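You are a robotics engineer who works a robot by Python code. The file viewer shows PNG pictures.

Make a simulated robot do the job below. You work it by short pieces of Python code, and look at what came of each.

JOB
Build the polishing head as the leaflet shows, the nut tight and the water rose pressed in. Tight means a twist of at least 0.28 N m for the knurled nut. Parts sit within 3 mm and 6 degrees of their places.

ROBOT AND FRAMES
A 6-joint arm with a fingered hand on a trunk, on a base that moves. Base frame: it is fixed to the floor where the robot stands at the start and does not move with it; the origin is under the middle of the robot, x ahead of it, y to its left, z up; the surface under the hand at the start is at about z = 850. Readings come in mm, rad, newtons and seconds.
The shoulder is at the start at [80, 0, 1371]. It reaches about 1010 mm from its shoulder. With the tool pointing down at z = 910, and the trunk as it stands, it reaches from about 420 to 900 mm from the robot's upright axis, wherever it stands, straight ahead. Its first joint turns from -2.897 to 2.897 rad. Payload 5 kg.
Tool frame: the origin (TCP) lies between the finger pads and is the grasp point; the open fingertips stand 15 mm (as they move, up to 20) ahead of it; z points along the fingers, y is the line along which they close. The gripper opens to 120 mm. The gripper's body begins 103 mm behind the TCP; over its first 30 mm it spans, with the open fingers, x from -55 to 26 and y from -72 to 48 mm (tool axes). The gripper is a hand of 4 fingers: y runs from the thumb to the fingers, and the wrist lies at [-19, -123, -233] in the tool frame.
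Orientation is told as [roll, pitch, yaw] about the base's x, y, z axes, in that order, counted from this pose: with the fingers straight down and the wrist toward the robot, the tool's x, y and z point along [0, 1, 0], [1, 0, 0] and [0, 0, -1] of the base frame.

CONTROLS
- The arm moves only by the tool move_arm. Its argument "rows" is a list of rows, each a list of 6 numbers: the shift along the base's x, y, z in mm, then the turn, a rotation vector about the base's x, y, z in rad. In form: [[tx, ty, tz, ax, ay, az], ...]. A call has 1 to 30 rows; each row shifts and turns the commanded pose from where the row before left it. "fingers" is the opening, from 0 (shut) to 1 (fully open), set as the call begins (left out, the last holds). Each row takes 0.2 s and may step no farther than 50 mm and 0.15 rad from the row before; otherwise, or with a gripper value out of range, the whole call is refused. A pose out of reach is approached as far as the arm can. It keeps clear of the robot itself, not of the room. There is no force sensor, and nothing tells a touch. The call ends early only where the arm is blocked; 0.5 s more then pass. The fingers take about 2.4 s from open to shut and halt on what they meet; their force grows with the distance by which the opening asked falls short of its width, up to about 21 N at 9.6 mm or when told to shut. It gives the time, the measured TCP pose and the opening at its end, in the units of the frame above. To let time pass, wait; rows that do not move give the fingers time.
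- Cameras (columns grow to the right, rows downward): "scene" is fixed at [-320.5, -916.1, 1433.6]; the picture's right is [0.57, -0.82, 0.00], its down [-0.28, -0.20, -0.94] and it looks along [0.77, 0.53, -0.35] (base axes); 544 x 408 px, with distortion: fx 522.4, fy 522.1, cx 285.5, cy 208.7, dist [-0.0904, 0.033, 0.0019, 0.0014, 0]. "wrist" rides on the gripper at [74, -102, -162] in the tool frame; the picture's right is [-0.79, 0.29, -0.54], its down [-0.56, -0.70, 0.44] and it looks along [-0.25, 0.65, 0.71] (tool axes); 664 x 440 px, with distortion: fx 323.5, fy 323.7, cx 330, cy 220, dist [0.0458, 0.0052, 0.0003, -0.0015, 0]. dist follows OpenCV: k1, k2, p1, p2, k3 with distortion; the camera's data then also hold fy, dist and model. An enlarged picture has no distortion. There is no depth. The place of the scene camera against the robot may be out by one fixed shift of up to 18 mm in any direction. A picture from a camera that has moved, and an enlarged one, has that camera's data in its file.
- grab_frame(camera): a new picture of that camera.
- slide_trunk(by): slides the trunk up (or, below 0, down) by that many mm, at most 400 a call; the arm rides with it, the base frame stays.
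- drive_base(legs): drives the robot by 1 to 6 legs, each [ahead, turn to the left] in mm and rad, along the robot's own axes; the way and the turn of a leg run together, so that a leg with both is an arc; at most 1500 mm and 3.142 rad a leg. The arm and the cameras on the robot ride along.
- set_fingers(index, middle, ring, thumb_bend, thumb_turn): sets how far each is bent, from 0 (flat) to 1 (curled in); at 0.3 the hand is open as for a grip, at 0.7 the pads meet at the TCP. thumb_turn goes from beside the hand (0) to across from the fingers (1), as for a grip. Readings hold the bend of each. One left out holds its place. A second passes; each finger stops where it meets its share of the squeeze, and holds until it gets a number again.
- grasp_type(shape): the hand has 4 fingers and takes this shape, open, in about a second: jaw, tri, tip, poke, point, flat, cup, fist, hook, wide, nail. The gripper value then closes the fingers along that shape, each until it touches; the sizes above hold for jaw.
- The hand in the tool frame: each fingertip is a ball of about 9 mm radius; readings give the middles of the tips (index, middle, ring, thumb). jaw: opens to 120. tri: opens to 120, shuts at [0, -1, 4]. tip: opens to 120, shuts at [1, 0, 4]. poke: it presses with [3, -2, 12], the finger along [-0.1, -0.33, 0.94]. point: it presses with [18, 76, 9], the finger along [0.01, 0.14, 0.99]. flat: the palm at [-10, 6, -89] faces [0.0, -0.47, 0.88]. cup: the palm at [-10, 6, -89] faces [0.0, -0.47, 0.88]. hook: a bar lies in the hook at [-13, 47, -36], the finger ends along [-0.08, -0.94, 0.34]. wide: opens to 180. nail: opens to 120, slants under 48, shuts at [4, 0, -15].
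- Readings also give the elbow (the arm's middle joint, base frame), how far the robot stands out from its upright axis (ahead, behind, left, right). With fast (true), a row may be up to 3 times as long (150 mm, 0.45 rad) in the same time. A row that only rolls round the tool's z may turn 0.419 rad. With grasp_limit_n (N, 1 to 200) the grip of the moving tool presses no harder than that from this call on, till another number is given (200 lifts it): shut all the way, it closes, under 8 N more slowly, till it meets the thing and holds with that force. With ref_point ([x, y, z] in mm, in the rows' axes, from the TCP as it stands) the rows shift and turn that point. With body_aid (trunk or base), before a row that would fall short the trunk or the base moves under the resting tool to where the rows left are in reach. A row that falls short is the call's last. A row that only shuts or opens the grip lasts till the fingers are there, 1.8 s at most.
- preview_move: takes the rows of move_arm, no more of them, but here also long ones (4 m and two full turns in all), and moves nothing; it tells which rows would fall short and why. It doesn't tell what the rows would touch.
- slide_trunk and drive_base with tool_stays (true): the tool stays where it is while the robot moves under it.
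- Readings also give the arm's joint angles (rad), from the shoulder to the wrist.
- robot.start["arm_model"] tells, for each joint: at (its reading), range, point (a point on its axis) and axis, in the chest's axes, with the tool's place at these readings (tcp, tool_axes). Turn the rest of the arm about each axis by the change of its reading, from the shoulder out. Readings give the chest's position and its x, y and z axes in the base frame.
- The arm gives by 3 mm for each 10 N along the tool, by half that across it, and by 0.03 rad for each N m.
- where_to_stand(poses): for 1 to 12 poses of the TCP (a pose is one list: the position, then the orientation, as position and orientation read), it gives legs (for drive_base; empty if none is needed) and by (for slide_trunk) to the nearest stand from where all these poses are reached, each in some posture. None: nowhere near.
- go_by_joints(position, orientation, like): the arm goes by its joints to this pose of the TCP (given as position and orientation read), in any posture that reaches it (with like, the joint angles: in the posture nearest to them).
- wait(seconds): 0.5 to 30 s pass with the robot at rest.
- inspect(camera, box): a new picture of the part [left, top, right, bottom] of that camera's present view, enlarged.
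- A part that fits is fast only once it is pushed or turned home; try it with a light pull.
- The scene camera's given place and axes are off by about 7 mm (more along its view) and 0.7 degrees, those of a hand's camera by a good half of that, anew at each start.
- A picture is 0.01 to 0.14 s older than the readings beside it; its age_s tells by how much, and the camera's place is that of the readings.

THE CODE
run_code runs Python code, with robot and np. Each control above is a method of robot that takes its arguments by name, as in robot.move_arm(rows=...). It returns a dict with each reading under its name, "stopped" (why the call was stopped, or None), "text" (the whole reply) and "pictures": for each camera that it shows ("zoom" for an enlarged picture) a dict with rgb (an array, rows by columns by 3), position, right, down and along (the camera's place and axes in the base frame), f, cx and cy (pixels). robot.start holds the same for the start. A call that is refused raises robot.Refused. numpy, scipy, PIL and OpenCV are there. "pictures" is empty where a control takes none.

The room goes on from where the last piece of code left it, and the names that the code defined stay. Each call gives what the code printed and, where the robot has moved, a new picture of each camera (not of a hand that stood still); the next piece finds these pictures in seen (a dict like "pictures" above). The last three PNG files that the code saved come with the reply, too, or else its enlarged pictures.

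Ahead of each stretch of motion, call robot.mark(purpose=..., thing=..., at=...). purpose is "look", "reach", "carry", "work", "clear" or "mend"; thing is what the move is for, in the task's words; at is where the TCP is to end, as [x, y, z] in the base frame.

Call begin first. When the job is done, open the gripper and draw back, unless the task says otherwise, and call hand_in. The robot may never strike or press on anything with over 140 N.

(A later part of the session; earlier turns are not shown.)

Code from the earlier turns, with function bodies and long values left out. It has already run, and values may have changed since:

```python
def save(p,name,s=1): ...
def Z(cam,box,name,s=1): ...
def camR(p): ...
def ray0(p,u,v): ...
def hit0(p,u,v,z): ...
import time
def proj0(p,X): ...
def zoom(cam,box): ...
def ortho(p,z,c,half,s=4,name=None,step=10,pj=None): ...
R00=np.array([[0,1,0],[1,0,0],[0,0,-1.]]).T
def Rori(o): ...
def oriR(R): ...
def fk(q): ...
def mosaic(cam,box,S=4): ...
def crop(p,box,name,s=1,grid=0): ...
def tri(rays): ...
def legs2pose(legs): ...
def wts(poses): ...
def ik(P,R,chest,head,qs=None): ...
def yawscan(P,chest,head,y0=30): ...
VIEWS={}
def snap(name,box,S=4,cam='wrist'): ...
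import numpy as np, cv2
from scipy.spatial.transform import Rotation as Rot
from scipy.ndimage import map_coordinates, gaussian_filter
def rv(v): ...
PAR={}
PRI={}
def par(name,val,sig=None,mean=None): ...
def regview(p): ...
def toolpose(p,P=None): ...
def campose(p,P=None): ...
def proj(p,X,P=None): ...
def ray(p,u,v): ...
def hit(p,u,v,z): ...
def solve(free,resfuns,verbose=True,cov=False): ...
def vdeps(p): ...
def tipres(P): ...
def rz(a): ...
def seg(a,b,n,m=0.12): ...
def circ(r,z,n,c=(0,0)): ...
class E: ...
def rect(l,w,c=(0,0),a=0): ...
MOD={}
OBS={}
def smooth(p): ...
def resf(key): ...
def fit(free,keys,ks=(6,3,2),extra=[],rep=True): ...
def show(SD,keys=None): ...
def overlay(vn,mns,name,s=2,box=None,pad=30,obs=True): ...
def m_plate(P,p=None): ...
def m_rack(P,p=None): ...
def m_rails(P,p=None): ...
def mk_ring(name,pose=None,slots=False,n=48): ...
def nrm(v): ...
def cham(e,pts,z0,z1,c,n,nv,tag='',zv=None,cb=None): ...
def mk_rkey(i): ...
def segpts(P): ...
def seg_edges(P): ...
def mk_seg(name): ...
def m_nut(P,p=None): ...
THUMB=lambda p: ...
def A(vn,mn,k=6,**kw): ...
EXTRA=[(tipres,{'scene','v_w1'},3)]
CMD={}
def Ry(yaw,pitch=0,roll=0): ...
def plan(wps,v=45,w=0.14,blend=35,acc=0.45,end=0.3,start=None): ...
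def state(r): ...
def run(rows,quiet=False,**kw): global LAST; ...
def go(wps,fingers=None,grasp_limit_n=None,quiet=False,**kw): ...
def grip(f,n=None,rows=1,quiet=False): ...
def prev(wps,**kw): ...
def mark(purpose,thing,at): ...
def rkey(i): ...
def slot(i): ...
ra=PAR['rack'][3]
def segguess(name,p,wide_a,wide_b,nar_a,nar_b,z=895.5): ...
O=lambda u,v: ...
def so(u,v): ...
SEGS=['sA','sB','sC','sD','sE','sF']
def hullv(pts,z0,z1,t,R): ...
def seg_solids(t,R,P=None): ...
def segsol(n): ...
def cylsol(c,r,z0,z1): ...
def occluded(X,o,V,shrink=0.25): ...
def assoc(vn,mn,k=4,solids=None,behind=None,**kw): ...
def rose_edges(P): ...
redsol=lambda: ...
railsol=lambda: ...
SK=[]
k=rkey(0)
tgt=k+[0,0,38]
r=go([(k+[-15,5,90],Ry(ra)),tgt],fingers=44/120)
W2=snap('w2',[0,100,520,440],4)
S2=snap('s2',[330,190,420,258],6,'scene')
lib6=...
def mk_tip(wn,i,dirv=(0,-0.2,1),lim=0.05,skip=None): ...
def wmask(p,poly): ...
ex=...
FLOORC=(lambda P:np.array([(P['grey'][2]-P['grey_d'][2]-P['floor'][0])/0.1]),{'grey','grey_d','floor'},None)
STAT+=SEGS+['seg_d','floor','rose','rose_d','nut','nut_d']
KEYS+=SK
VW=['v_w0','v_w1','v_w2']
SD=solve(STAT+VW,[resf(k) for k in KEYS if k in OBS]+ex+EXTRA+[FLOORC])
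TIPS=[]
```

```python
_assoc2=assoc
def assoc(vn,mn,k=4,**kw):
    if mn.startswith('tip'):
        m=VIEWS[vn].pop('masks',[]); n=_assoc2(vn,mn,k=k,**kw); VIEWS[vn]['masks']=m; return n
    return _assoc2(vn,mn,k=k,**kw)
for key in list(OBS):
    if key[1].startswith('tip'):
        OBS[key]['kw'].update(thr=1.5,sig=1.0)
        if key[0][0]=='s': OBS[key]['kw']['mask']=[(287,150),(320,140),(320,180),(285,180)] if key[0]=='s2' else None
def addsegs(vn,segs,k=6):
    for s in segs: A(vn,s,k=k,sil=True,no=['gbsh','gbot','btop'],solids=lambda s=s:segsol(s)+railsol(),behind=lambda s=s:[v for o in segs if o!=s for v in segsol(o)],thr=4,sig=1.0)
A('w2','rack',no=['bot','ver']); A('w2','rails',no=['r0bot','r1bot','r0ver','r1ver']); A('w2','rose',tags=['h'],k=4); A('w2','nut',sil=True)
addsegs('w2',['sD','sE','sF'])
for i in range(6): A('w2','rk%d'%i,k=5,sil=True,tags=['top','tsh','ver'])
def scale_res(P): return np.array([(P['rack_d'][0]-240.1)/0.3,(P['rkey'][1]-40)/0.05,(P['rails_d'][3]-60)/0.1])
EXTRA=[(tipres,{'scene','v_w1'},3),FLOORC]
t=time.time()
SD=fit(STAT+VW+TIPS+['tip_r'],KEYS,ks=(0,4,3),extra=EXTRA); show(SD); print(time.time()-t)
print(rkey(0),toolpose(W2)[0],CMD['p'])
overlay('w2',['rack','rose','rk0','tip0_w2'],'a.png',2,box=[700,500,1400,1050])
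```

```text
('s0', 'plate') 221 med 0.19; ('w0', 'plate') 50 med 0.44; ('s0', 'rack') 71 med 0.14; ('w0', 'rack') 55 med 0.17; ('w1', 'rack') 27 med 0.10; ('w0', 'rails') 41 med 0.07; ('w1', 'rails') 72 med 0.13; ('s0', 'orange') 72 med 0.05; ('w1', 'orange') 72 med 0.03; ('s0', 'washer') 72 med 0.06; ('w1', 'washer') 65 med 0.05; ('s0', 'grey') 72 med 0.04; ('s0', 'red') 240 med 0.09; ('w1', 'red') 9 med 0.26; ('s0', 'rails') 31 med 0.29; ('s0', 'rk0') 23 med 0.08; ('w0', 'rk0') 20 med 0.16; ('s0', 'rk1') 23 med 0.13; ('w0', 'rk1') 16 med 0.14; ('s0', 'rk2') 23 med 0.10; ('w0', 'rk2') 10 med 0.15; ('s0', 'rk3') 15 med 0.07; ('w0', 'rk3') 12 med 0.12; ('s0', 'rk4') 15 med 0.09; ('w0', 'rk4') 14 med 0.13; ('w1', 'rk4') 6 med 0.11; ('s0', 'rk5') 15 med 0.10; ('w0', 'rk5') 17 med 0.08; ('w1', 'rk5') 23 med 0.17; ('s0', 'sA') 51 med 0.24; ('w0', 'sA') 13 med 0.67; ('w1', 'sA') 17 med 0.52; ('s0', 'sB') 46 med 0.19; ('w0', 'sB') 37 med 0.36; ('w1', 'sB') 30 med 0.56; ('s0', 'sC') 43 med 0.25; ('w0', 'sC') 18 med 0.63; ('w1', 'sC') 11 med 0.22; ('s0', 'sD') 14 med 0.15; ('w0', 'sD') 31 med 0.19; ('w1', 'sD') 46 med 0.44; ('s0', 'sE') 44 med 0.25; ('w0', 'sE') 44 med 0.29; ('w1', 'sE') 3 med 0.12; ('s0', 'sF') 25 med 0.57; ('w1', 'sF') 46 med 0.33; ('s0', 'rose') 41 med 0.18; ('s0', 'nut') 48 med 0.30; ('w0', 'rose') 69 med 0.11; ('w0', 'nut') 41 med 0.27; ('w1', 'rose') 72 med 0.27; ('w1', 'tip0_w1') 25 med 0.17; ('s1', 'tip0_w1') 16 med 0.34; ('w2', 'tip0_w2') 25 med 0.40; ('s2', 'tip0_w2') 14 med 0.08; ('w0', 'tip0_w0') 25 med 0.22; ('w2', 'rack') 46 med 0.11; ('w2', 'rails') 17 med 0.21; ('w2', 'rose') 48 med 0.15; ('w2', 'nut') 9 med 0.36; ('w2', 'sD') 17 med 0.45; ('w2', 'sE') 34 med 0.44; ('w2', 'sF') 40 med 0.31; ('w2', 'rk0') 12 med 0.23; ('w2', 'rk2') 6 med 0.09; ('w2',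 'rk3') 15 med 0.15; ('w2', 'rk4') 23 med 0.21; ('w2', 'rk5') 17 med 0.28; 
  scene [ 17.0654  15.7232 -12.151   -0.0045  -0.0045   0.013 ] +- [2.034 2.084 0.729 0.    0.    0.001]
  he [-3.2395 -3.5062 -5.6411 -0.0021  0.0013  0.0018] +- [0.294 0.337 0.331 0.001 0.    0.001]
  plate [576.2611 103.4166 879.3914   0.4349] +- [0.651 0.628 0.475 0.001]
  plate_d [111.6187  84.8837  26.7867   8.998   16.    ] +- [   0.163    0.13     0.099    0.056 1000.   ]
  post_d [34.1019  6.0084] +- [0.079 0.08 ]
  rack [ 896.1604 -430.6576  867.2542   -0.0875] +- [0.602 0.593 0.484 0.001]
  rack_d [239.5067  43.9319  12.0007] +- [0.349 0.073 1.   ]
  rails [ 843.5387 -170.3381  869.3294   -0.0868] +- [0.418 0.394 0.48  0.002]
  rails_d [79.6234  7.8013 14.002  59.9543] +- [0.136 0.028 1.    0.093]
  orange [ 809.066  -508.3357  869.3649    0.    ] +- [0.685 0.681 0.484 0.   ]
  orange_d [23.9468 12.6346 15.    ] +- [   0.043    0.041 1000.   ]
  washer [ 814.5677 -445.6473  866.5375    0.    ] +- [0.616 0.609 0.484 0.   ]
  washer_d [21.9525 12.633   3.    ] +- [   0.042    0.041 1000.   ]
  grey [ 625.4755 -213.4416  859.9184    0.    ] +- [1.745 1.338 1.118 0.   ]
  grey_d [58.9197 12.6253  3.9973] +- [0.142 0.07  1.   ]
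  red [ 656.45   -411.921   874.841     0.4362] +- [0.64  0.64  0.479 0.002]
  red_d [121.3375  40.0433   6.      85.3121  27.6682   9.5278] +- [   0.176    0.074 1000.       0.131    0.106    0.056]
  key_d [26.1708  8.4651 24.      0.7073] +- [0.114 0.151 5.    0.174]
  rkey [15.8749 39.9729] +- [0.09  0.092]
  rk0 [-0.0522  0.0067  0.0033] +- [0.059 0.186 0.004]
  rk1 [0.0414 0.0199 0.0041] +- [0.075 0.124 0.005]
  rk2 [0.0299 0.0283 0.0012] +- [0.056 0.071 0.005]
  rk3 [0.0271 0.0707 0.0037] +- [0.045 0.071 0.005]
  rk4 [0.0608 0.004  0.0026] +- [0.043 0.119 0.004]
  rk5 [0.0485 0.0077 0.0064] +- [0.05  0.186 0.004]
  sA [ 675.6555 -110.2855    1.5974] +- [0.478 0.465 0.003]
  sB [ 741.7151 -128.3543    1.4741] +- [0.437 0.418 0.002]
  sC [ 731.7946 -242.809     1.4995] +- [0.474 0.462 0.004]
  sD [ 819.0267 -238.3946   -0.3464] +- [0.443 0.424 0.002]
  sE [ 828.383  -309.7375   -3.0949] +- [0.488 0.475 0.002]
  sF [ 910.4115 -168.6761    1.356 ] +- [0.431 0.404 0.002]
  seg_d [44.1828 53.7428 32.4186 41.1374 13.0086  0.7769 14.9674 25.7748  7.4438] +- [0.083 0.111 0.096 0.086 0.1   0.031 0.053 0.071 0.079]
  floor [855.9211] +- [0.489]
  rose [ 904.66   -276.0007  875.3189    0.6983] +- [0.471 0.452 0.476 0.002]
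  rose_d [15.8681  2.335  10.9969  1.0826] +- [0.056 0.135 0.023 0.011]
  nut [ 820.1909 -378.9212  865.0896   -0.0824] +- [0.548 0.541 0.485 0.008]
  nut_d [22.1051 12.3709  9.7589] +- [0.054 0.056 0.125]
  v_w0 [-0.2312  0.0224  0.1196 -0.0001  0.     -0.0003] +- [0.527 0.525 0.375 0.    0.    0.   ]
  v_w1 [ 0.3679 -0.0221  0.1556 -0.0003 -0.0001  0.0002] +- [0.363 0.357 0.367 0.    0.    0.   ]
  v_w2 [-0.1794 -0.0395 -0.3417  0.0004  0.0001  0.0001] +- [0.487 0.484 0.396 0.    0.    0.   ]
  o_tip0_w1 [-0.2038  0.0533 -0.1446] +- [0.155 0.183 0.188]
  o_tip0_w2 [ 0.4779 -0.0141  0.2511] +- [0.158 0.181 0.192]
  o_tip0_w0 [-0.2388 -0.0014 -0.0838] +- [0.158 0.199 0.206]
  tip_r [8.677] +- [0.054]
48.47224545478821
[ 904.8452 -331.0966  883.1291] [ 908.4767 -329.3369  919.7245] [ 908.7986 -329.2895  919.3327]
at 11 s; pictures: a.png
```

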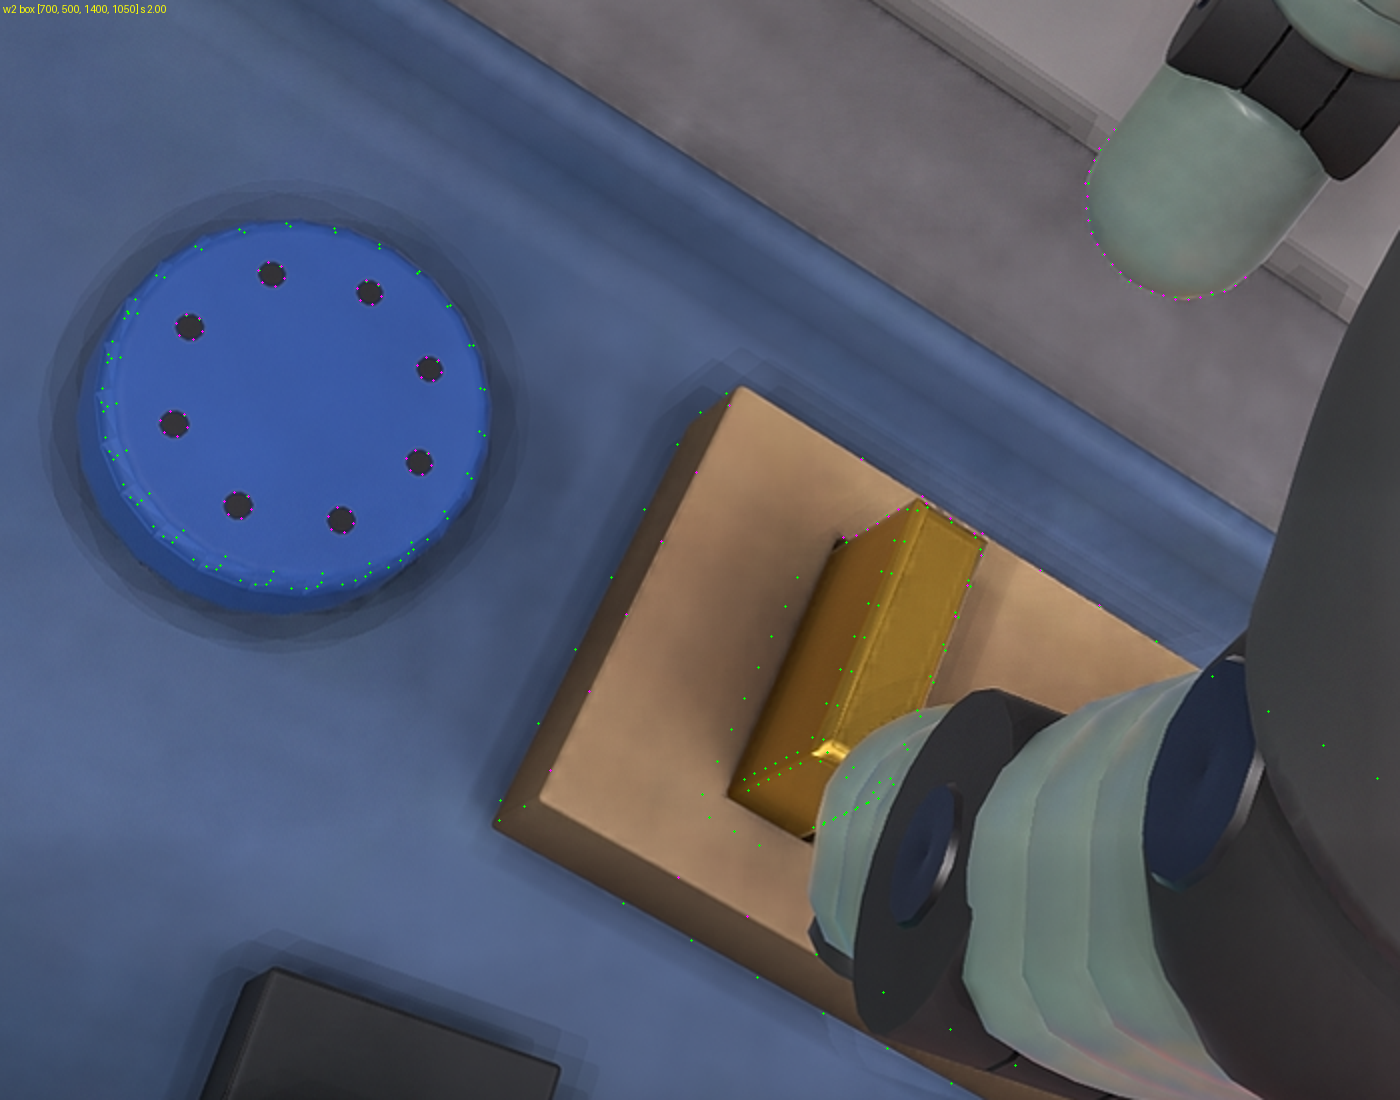

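```python
ra=PAR['rack'][3]; Rk=Ry(ra+0.003)
PC=np.array([0.25,-0.6,4.8])
off=toolpose(W2)[0]-CMD['p']; print(off)
g=rkey(0)+[0,0,-4.4]-Rk@PC-off
mark('reach','key 1',g)
go([(g+[0,0,14],Rk),g],v=16,blend=8)
r=grip(0,14)
W3=snap('w3',[230,215,400,340],6); regview(W3)
S3=snap('s3',[330,190,420,258],6,'scene'); regview(S3)
save(W3,'a.png',1.2); crop(S3,[100,100,400,350],'b.png',3.5,25)
```

```text
[-0.322  -0.0474  0.3917]
t 12.8 tcp [ 907.8 -331.7  886.3] cmd [ 905.7 -331.3  883.1] ori [-0.003  0.    -0.082] cmd [ 0.     0.    -0.085] gap 42.0 chest z 1370.4 stopped None
   tips [[-0.1, 29.6, 4.8], [-12.1, -4.2, -55.5], [-33.1, -8.3, -65.9], [0.2, -32.3, 4.7]] q [0.049, 0.749, 0.0, 0.991, 0.068, -1.096, -0.117]
t 14.5 tcp [ 906.  -330.4  884.3] cmd [ 905.7 -331.3  883.1] ori [-0.003  0.001 -0.082] cmd [ 0.     0.    -0.085] gap 19.5 chest z 1370.3 stopped None
   tips [[1.2, 18.4, 4.7], [-12.0, -4.1, -62.8], [-32.9, -8.3, -71.6], [-0.9, -21.2, 4.0]] q [0.049, 0.747, 0.0, 0.99, 0.066, -1.096, -0.115]
w3 (750, 1019, 3) cam in tool [  72.6544 -101.5924 -161.2172] [-0.7897  0.2884 -0.5414 -0.5594 -0.7008  0.4427 -0.2517  0.6525  0.7148]
at 15 s; pictures: scene, wrist, a.png, b.png
```

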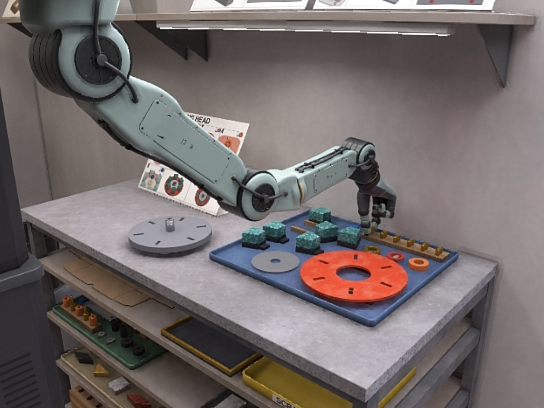

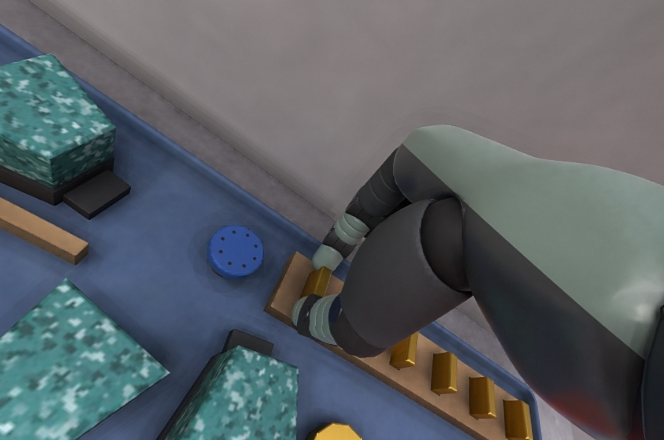

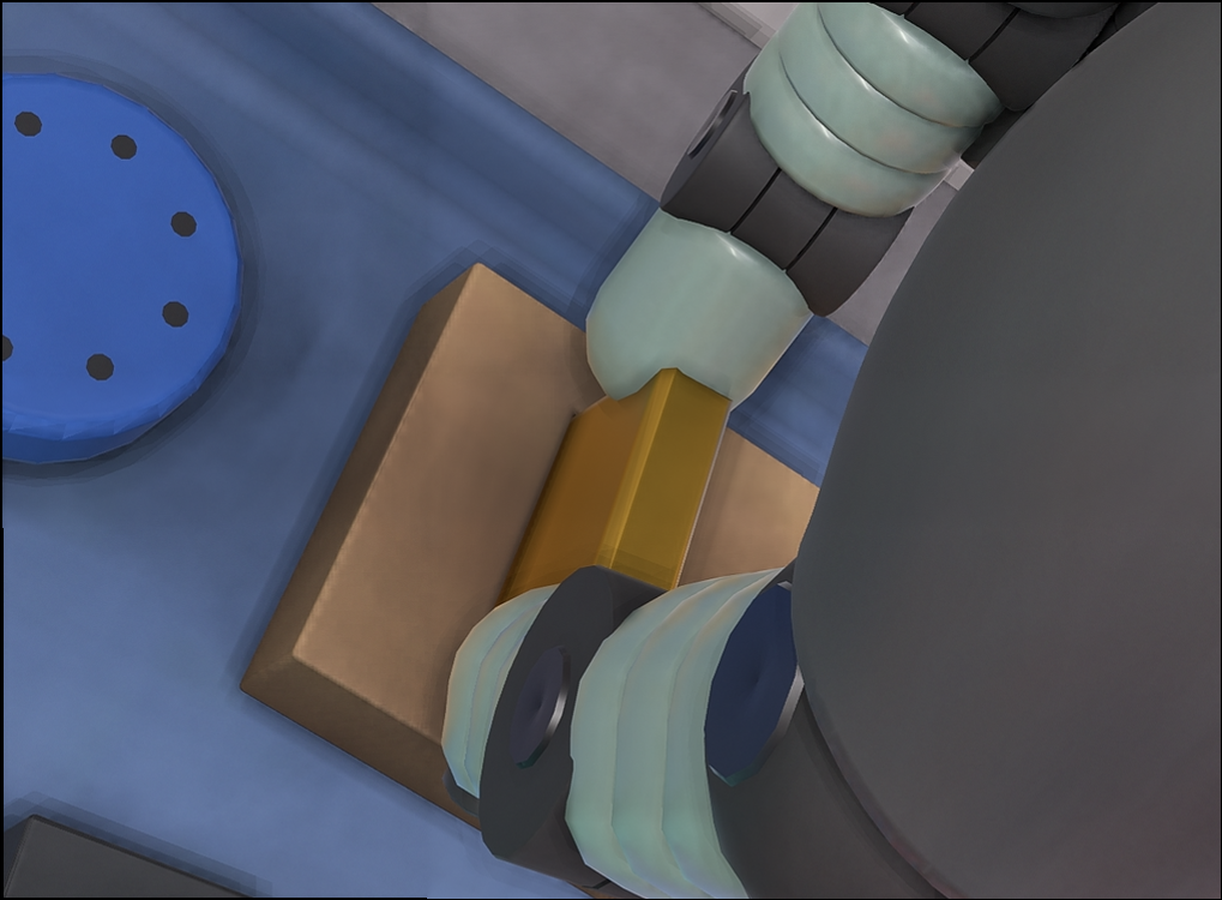

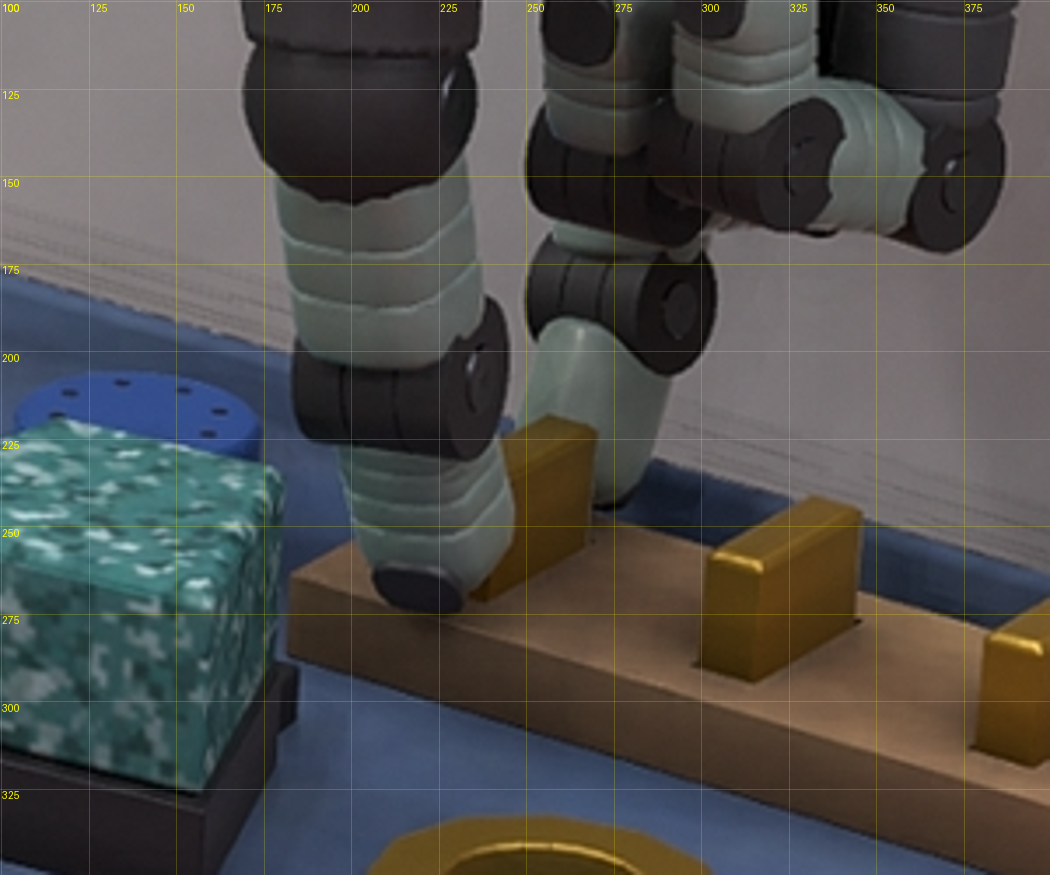

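```python
pa=PAR['plate'][3]
s=slot(0); Rs=Ry(pa); tgt=s+[0,0,27+11]-Rs@[0,-1.0,0]
mark('carry','key 1',tgt)
p0=CMD['p'].copy()
go([p0+[0,0,22]],v=12,acc=0.4,end=1,quiet=True)
r=go([p0+[-10,10,75],(tgt+[25,-40,40],Rs),tgt])
r=run([[0.]*6]) if False else r
W4=snap('w4',[0,130,400,440],4); regview(W4)
S4=snap('s4',[125,185,215,262],6,'scene'); regview(S4)
overlay('w4',['plate'],'a.png',1,box=[0,0,W4['rgb'].shape[1],W4['rgb'].shape[0]]); overlay('s4',['plate'],'b.png',2.4,box=[0,0,S4['rgb'].shape[1],S4['rgb'].shape[0]])
```

```text
t 19.0 tcp [653.9 140.4 917.2] cmd [654.2 139.6 917.4] ori [-0.001  0.003  0.436] cmd [0.    0.    0.435] gap 19.6 chest z 1370.3 stopped None
   tips [[1.3, 18.9, 5.6], [-9.6, -2.1, -68.9], [-32.9, -5.4, -78.0], [-0.9, -21.2, 4.0]] q [-0.759, 0.38, 0.0, 1.735, -0.112, -1.482, 0.161]
w4 (1235, 1569, 3) cam in tool [  73.6766 -101.6695 -162.2695] [-0.7898  0.2885 -0.5413 -0.5592 -0.7011  0.4423 -0.2519  0.6521  0.7151]
at 19 s; pictures: scene, wrist, a.png, b.png
```

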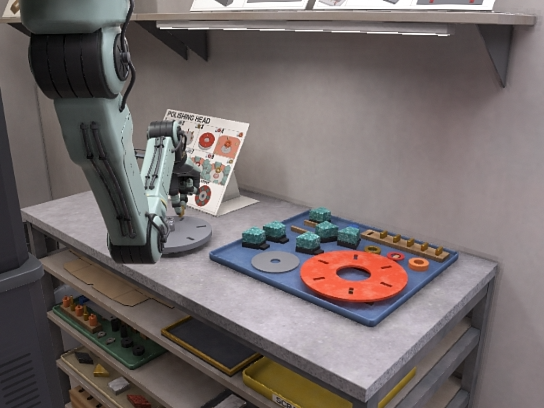

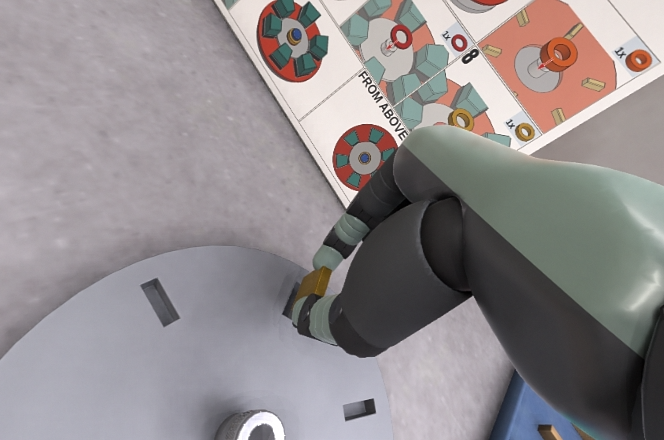

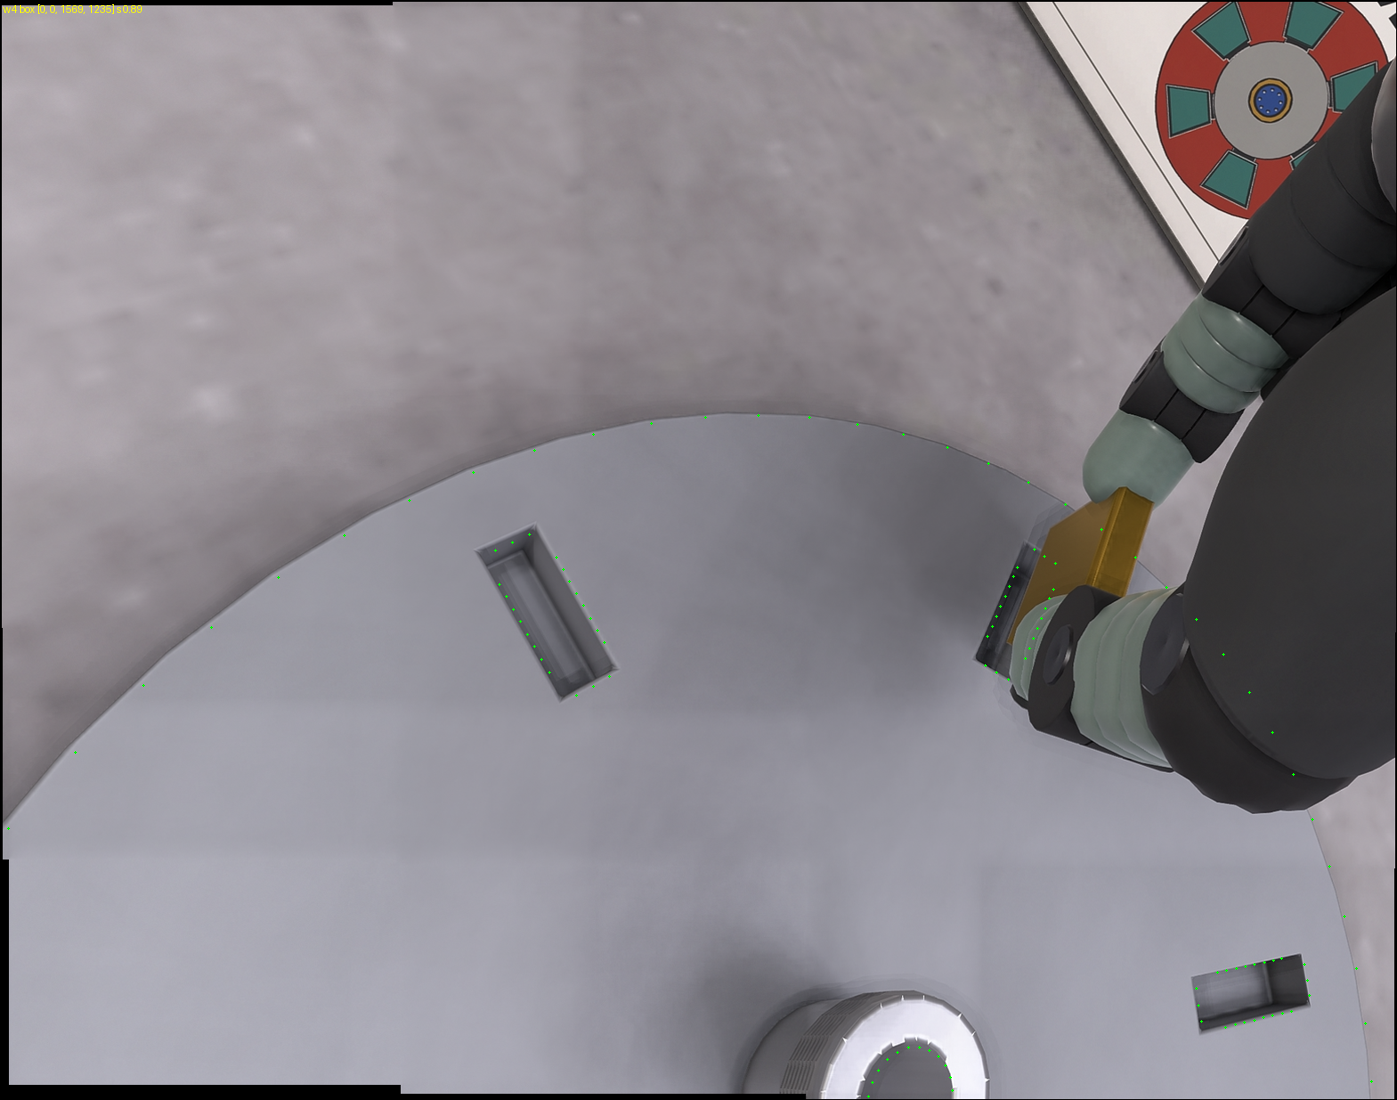

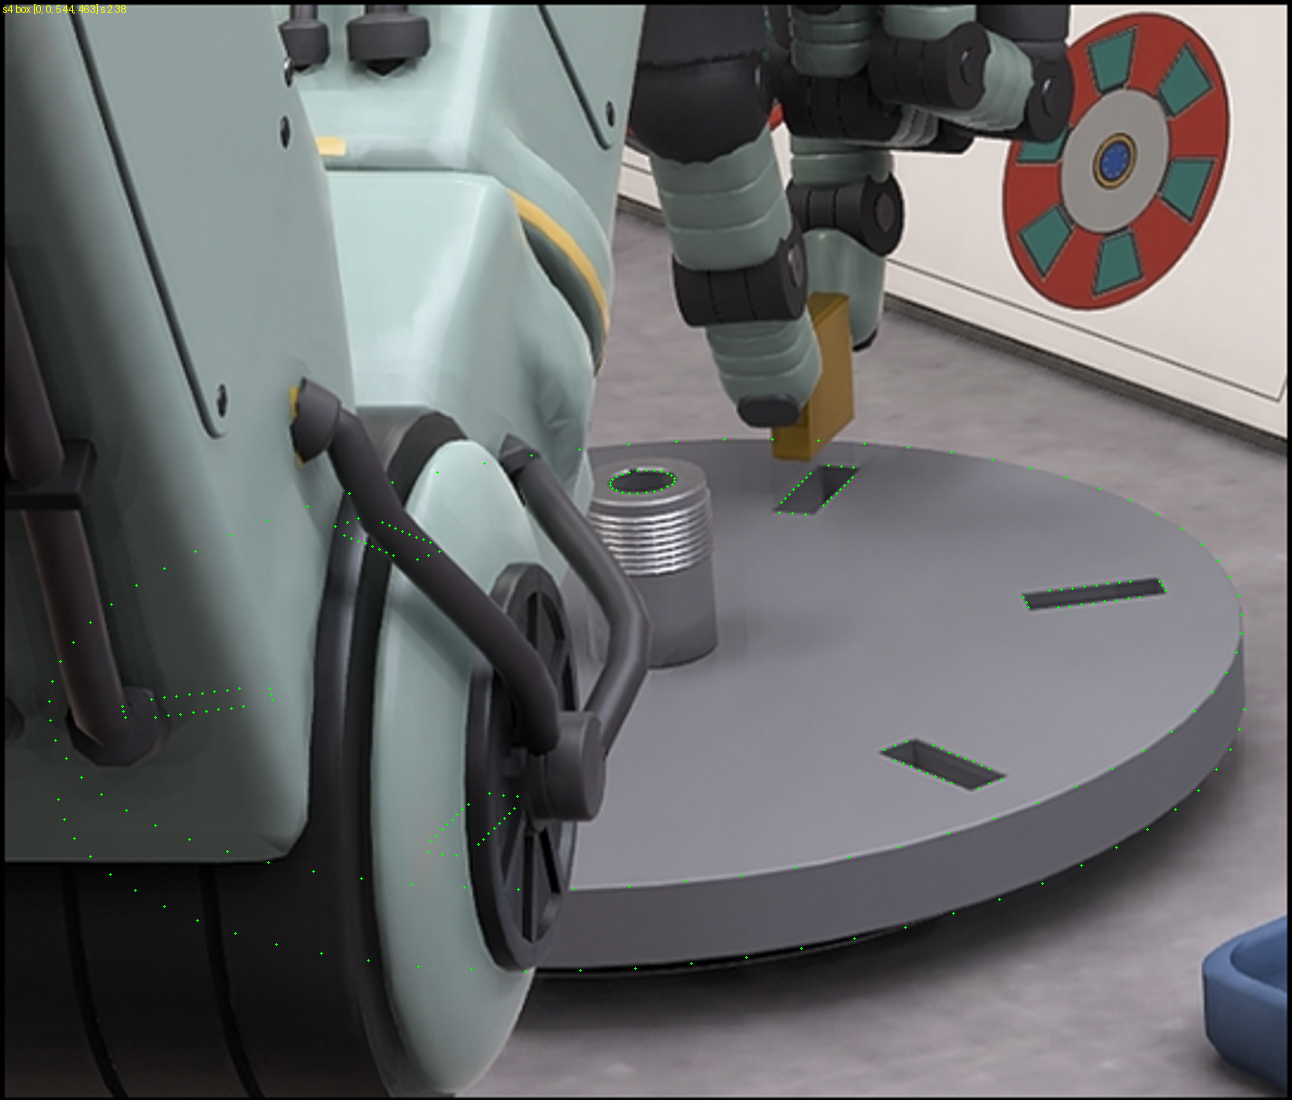

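```python
def m_rim(P,p=None):
    x,y,z,a=P['plate']; return E().cyl(P['plate_d'][0],-16,0,72,'rim',bottom=False).out(np.array([x,y,z]),rz(a))
MOD['rim']=(m_rim,['plate','plate_d'])
def subsnap(name,base,box,S=6):
    p=mosaic('wrist',box,S); W=VIEWS[base]
    for k in ('tcp','ori','tips','name','R','Rt','T'): p[k]=W[k]
    VIEWS[name]=p; return p
PINCHM=[(283,320),(292,295),(303,292),(326,293),(338,288),(345,260),(335,272),(328,264),(318,266),(310,270),(310,250),(345,205),(400,120),(664,120),(664,440),(600,440),(500,370),(470,300),(385,362),(345,362),(295,345)]
W4['masks']=[wmask(W4,PINCHM)]
W4z=subsnap('w4z','w4',[255,245,365,318]); W4z['masks']=[wmask(W4z,PINCHM)]
for vn in ('s0','w0'):
    A(vn,'plate',k=3,no=['rim']); A(vn,'rim',k=3,sig=1.5)
def mk_held(name,wn,edges,deps,guess,sig):
    """a thing in the hand: pose in the tool's frame turned upright (x along the pinch line, z up)"""
    par(name,guess,sig); W=VIEWS[wn]
    def f(P,p=None):
        t,R=heldpose(name,wn,P); return edges(P).out(t,R)
    MOD[name]=(f,[name,'v_'+wn]+deps)
def heldpose(name,wn,P=None):
    P=P or PAR; T,Rt=toolpose(VIEWS[wn],P); U=Rt@R00.T; h=P[name]
    return T+U@h[:3], U@rv([h[4],h[5],0])@rz(h[3])
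def key_edges(P):
    l,w,h,c=P['key_d']; return cham(E(),rect(l,w),-h,0,c,[14,5,14,5],12)
PAR['key_d'][2]=26; PRI['key_d'][0][2]=26
mk_held('hk0','w4',key_edges,['key_d'],[-1.0,0,-0.8,0,0,0],[2,2,2,.05,.1,.05])
keysol=lambda n,wn:[hullv(rect(27,9),-27,0.5,*heldpose(n,wn))]
A('w4','plate',k=10,no=['rim'],solids=lambda:keysol('hk0','w4')); A('w4','rim',k=8,sig=2,solids=lambda:keysol('hk0','w4'))
VW.append('v_w4')
SD=fit(['v_w4'],[('w4','plate'),('w4','rim')],ks=(0,6,3)); show(SD)
overlay('w4z',['hk0','plate'],'a.png',2,box=[0,0,660,440]); overlay('s4',['hk0'],'b.png',8)
```

```text
('w4', 'plate') 58 med 0.29; ('w4', 'rim') 24 med 1.29; 
  v_w4 [ 0.4919 -0.7977 -0.3616  0.0002  0.0002 -0.    ] +- [0.028 0.027 0.079 0.    0.    0.   ]
at 19 s; pictures: a.png, b.png
```

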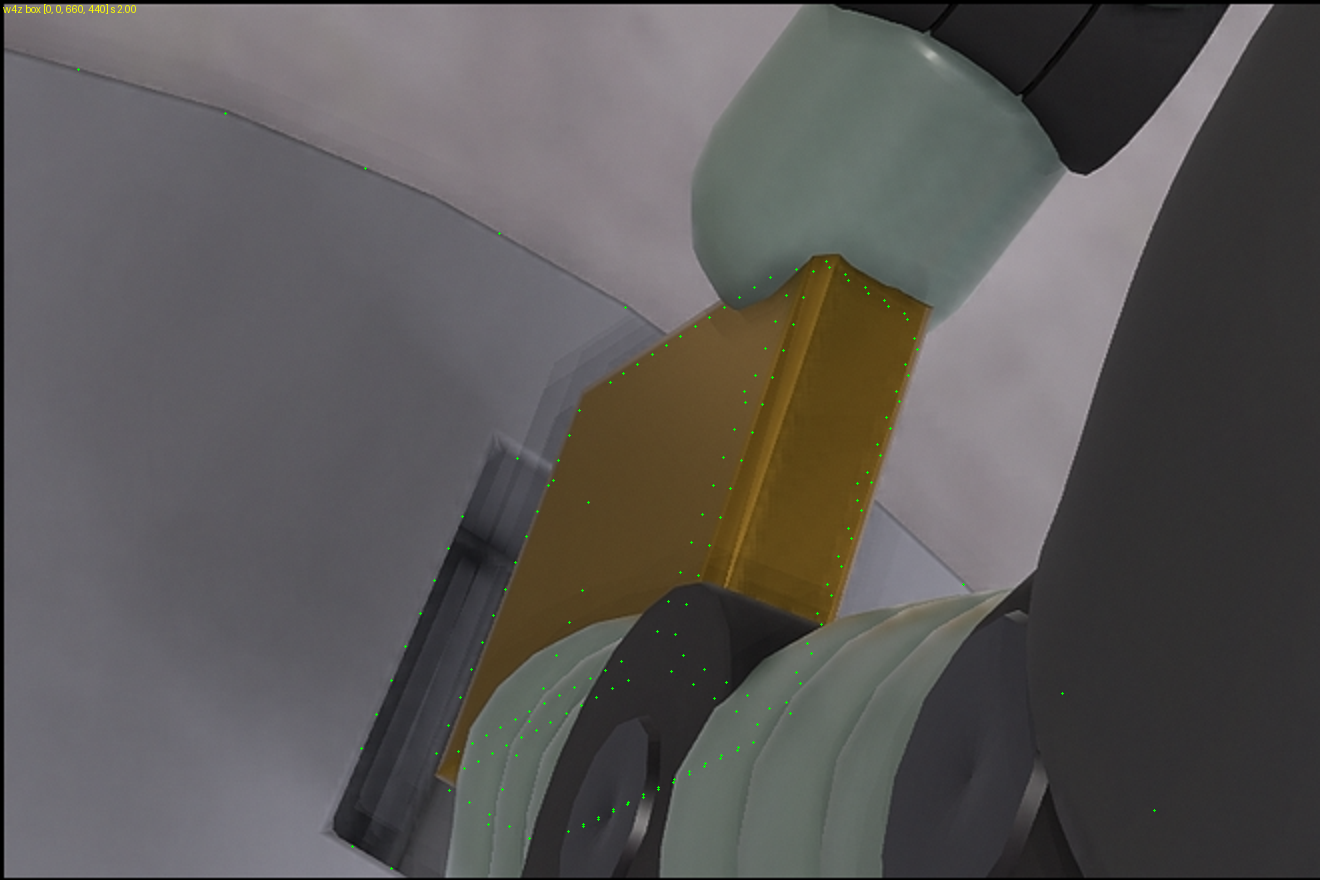

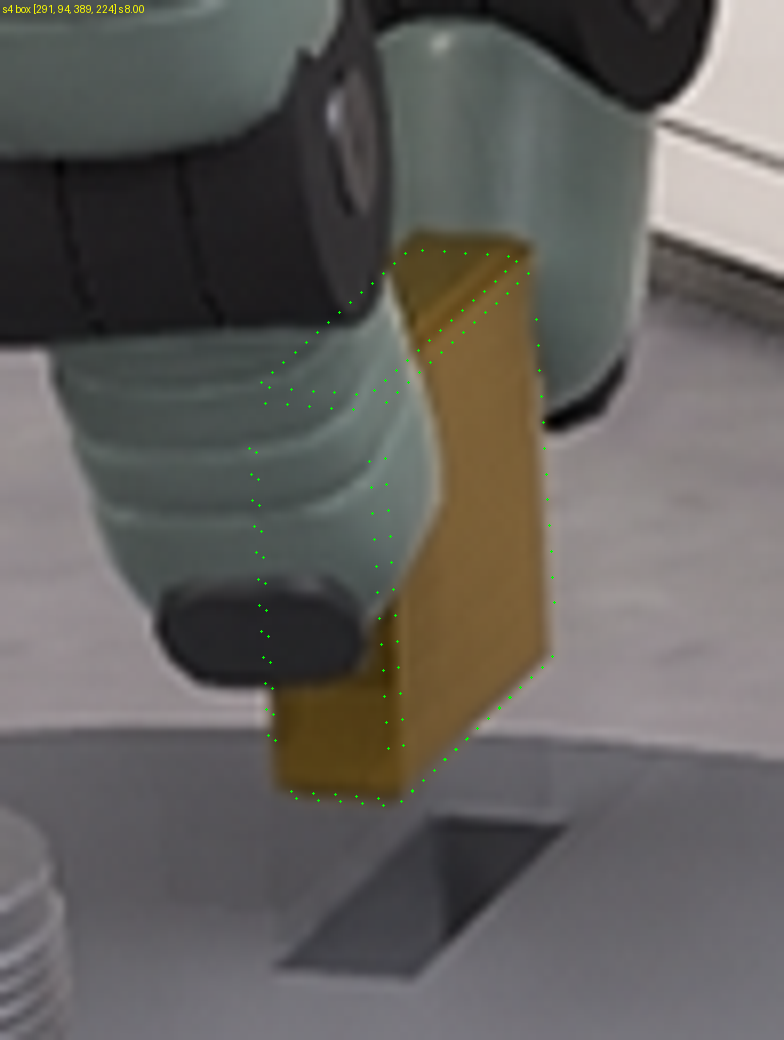

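```python
lib7=r'''
_S=np.array([[np.cos(a)*np.cos(b),np.sin(a)*np.cos(b),np.sin(b)] for b in np.linspace(-1.3,1.3,6) for a in np.arange(10)*np.pi/5])
def fingsol(wn,grow=0,fingers=(0,)):
    W=VIEWS[wn]; T,Rt=toolpose(W); out=[]
    def cap(ch):
        for (a,ra_),(b,rb) in zip(ch[:-1],ch[1:]): out.append(np.vstack([a+_S*(ra_+grow),b+_S*(rb+grow)])@Rt.T+T)
    t=W['tips'][3]; cap([(t+[0,-1,0.5],11.5),(t+[0,-9,-20],15),(t+[0,-18,-55],17)])
    for i in fingers:
        t=W['tips'][i]; cap([(t+[0,0.5,0.3],10),(t+[0,6,-17],12),(t+[0,20,-40],13)])
    return out
COL=dict(brass=lambda c:(c[:,0]>1.45*c[:,2])&(c[:,1]>1.15*c[:,2]),
  red=lambda c:(c[:,0]>1.5*c[:,1])&(c[:,0]>1.5*c[:,2]),
  orange=lambda c:(c[:,0]>1.25*c[:,1])&(c[:,0]>1.5*c[:,2]),
  blue=lambda c:(c[:,2]>1.45*c[:,1])&(c[:,2]>1.9*c[:,0]))
_assoc3=assoc if '_assoc3' not in globals() else _assoc3
def assoc(vn,mn,k=4,col=None,**kw):
    n=_assoc3(vn,mn,k=k,**kw)
    if not n: return 0
    o=OBS[(vn,mn)]; o['kw']['col']=col
    if col:
        sm=smooth(VIEWS[vn]); s=[]
        for sg in (-2.5,2.5):
            q=o['uv']+sg*o['n']; s.append(COL[col](np.stack([map_coordinates(c,[q[:,1],q[:,0]],order=1) for c in sm],1)))
        good=s[0]!=s[1]
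        for key in ('idx','uv','n','tag'): o[key]=o[key][good]
        if good.sum()==0: OBS.pop((vn,mn)); return 0
    return len(o['idx'])
'''
open('lib7.py','w').write(lib7); exec(lib7)
W4z['masks']=[]
A('w4z','hk0',k=8,sil=True,col='brass',solids=lambda:fingsol('w4'),sig=0.8); A('s4','hk0',k=4,sil=True,col='brass',solids=lambda:fingsol('w4'))
SD=fit(['hk0','key_d'],[('w4z','hk0'),('s4','hk0')]+[k for k in KEYS if k[1].startswith('rk')],ks=(0,4,3),rep=False); show(SD)
STAT+=['hk0']
SD=fit(STAT+VW+TIPS+['tip_r'],KEYS,ks=(0,3),extra=EXTRA,rep=False); show(SD,['scene','he','plate','plate_d','post_d','rack','rack_d','floor','key_d','rkey','hk0']+VW)
overlay('w4z',['hk0'],'a.png',2,box=[0,0,660,440]); overlay('s4',['hk0'],'b.png',8)
def keyerr(name,wn,i):
    t,R=heldpose(name,wn); b=t+R@[0,0,-PAR['key_d'][2]]; a=PAR['plate'][3]+i*np.pi/3
    e=Rot.from_matrix(rz(a).T@R).as_euler('xyz'); e[2]=(e[2]+np.pi/2)%np.pi-np.pi/2
    print('key bottom in slot axes',rz(a).T@(b-slot(i)),'angles deg',np.degrees(e)); return b,R
keyerr('hk0','w4',0); print(toolpose(W4)[0]-CMD['p'])
```

```text
hk0 [-0.9698  0.1817  0.2992  0.0224 -0.0059 -0.0021] +- [0.201 0.106 0.2   0.004 0.005 0.009]
  key_d [26.1719  8.4398 26.8356  0.6947] +- [0.042 0.072 0.259 0.051]
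  scene [ 16.2914  15.0136 -11.9865  -0.0042  -0.0046   0.0132] +- [1.704 1.732 0.668 0.    0.    0.001]
  he [-3.2263 -3.7096 -5.7412 -0.0024  0.0014  0.0017] +- [0.255 0.3   0.293 0.001 0.    0.001]
  plate [575.9956 103.7701 879.4537   0.4348] +- [0.486 0.466 0.406 0.001]
  plate_d [111.5533  85.0068  27.0835   8.9685  16.    ] +- [   0.145    0.109    0.054    0.026 1000.   ]
  post_d [34.1249  6.3157] +- [0.077 0.041]
  rack [ 896.1254 -430.7137  867.2332   -0.0875] +- [0.588 0.571 0.415 0.001]
  rack_d [239.6683  43.9703  11.9992] +- [0.291 0.064 1.   ]
  floor [855.9327] +- [0.417]
  key_d [26.1547  8.3966 26.8246  0.6335] +- [0.111 0.145 0.271 0.17 ]
  rkey [15.8717 40.0005] +- [0.088 0.086]
  hk0 [-1.0632  0.2102  0.3741  0.0217 -0.0057 -0.0003] +- [0.308 0.199 0.314 0.004 0.005 0.01 ]
  v_w0 [-0.4766  0.3435  0.2444 -0.0002 -0.     -0.0003] +- [0.388 0.383 0.344 0.    0.    0.   ]
  v_w1 [ 0.2346  0.0693  0.3399 -0.0002 -0.0001  0.0002] +- [0.345 0.336 0.334 0.    0.    0.   ]
  v_w2 [-0.1595 -0.0169 -0.2948  0.0004  0.0001  0.0001] +- [0.484 0.477 0.328 0.    0.    0.   ]
  v_w4 [ 0.3608 -0.4334 -0.3569  0.0001 -0.     -0.0001] +- [0.421 0.414 0.337 0.    0.    0.   ]
key bottom in slot axes [ 0.1893 -0.1419 11.0046] angles deg [-0.2917  0.182   1.2707]
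[ 0.2435  0.3416 -0.4867]
at 19 s; pictures: a.png, b.png
```

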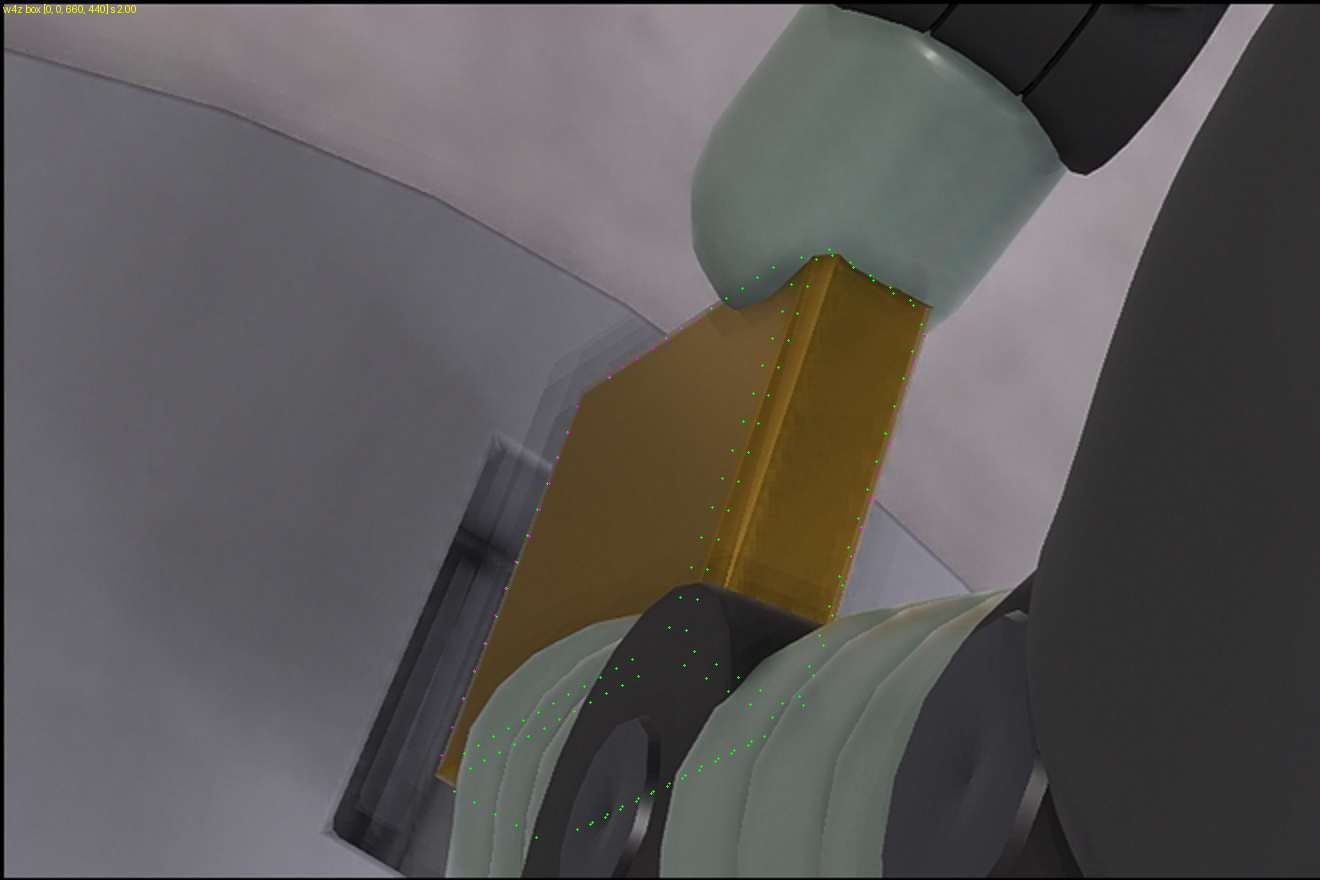

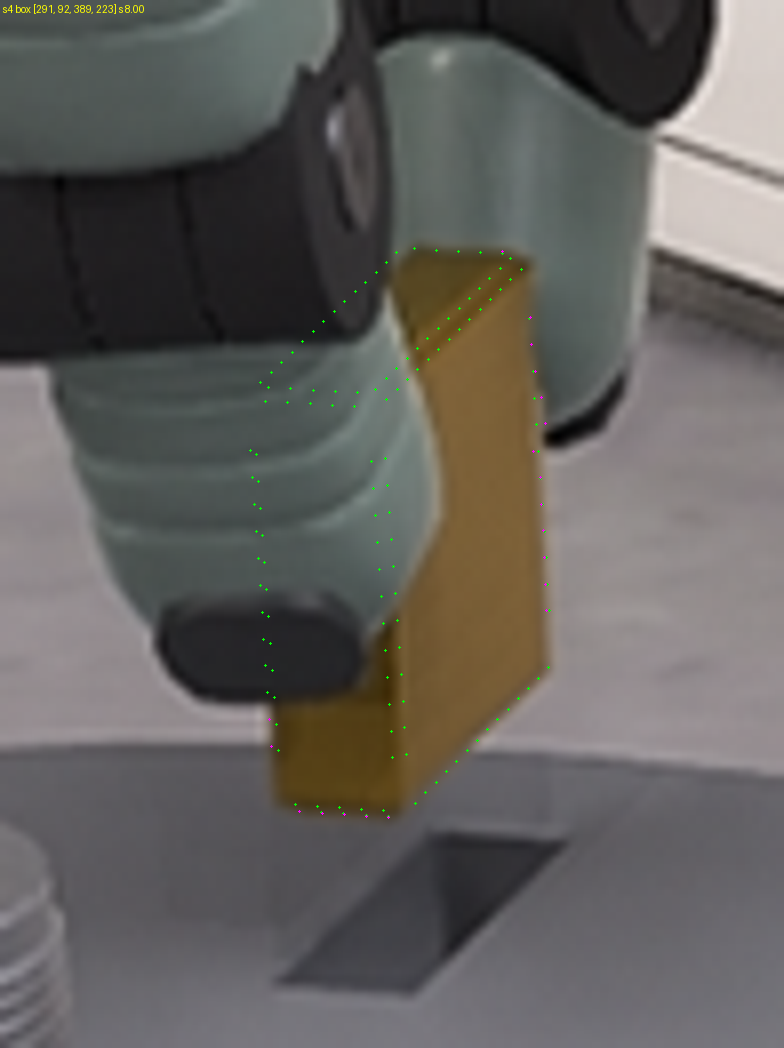

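```python
c_top=hit(W4,535/0.89,525/0.89,PAR['plate'][2]); o,dd=ray(W4,525/0.89,552/0.89)
X,e=tri([(o,dd),(c_top,np.array([0,0,1.]))]); print('slot depth',c_top[2]-X[2],e)
def align(b,R,goal,Rgoal):
    """commanded pose that brings the held thing's point b and axes R to goal"""
    dR=Rgoal@R.T; return goal+dR@(CMD['p']-b), dR@CMD['R']
def keygoal(name,wn,i):
    b,R=keyerr(name,wn,i); a=PAR['plate'][3]+i*np.pi/3
    ya=np.arctan2(R[1,0],R[0,0]); a=ya+((a-ya+np.pi/2)%np.pi-np.pi/2)
    return align(b,R,slot(i),rz(a))
g,Rg=keygoal('hk0','w4',0); print(g,CMD['p'],oriR(Rg))
mark('carry','key 1',g+[0,0,-9])
r=go([(g+[0,0,4],Rg),g+[0,0,-9]],v=5,blend=2,acc=0.7,end=0.5)
W5=snap('w5',[245,240,365,335],6); regview(W5); S5=snap('s5',[140,185,230,253],6,'scene'); regview(S5)
save(W5,'a.png',1.5); crop(S5,[150,60,400,280],'b.png',4)
```

```text
slot depth 14.052916112272442 [np.float64(0.2886985493878177), np.float64(0.288698549387791)]
key bottom in slot axes [ 0.1893 -0.1419 11.0046] angles deg [-0.2917  0.182   1.2707]
[653.9004 139.4711 906.3873] [654.1502 139.6008 917.3914] [ 0.0052 -0.0031  0.4127]
t 20.2 tcp [652.2 139.5 897.1] cmd [653.9 139.5 897.4] ori [ 0.003 -0.006  0.412] cmd [ 0.005 -0.003  0.413] gap 19.6 chest z 1370.3 stopped None
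   tips [[1.3, 18.9, 5.6], [-9.6, -2.1, -68.9], [-32.9, -5.4, -78.0], [-0.9, -21.2, 4.0]] q [-0.766, 0.356, 0.0, 1.707, -0.131, -1.424, 0.194]
w5 (570, 720, 3) cam in tool [  73.6807 -100.8362 -162.2876] [-0.7885  0.2882 -0.5434 -0.5605 -0.7003  0.442  -0.2531  0.6531  0.7137]
at 20 s; pictures: scene, wrist, a.png, b.png
```

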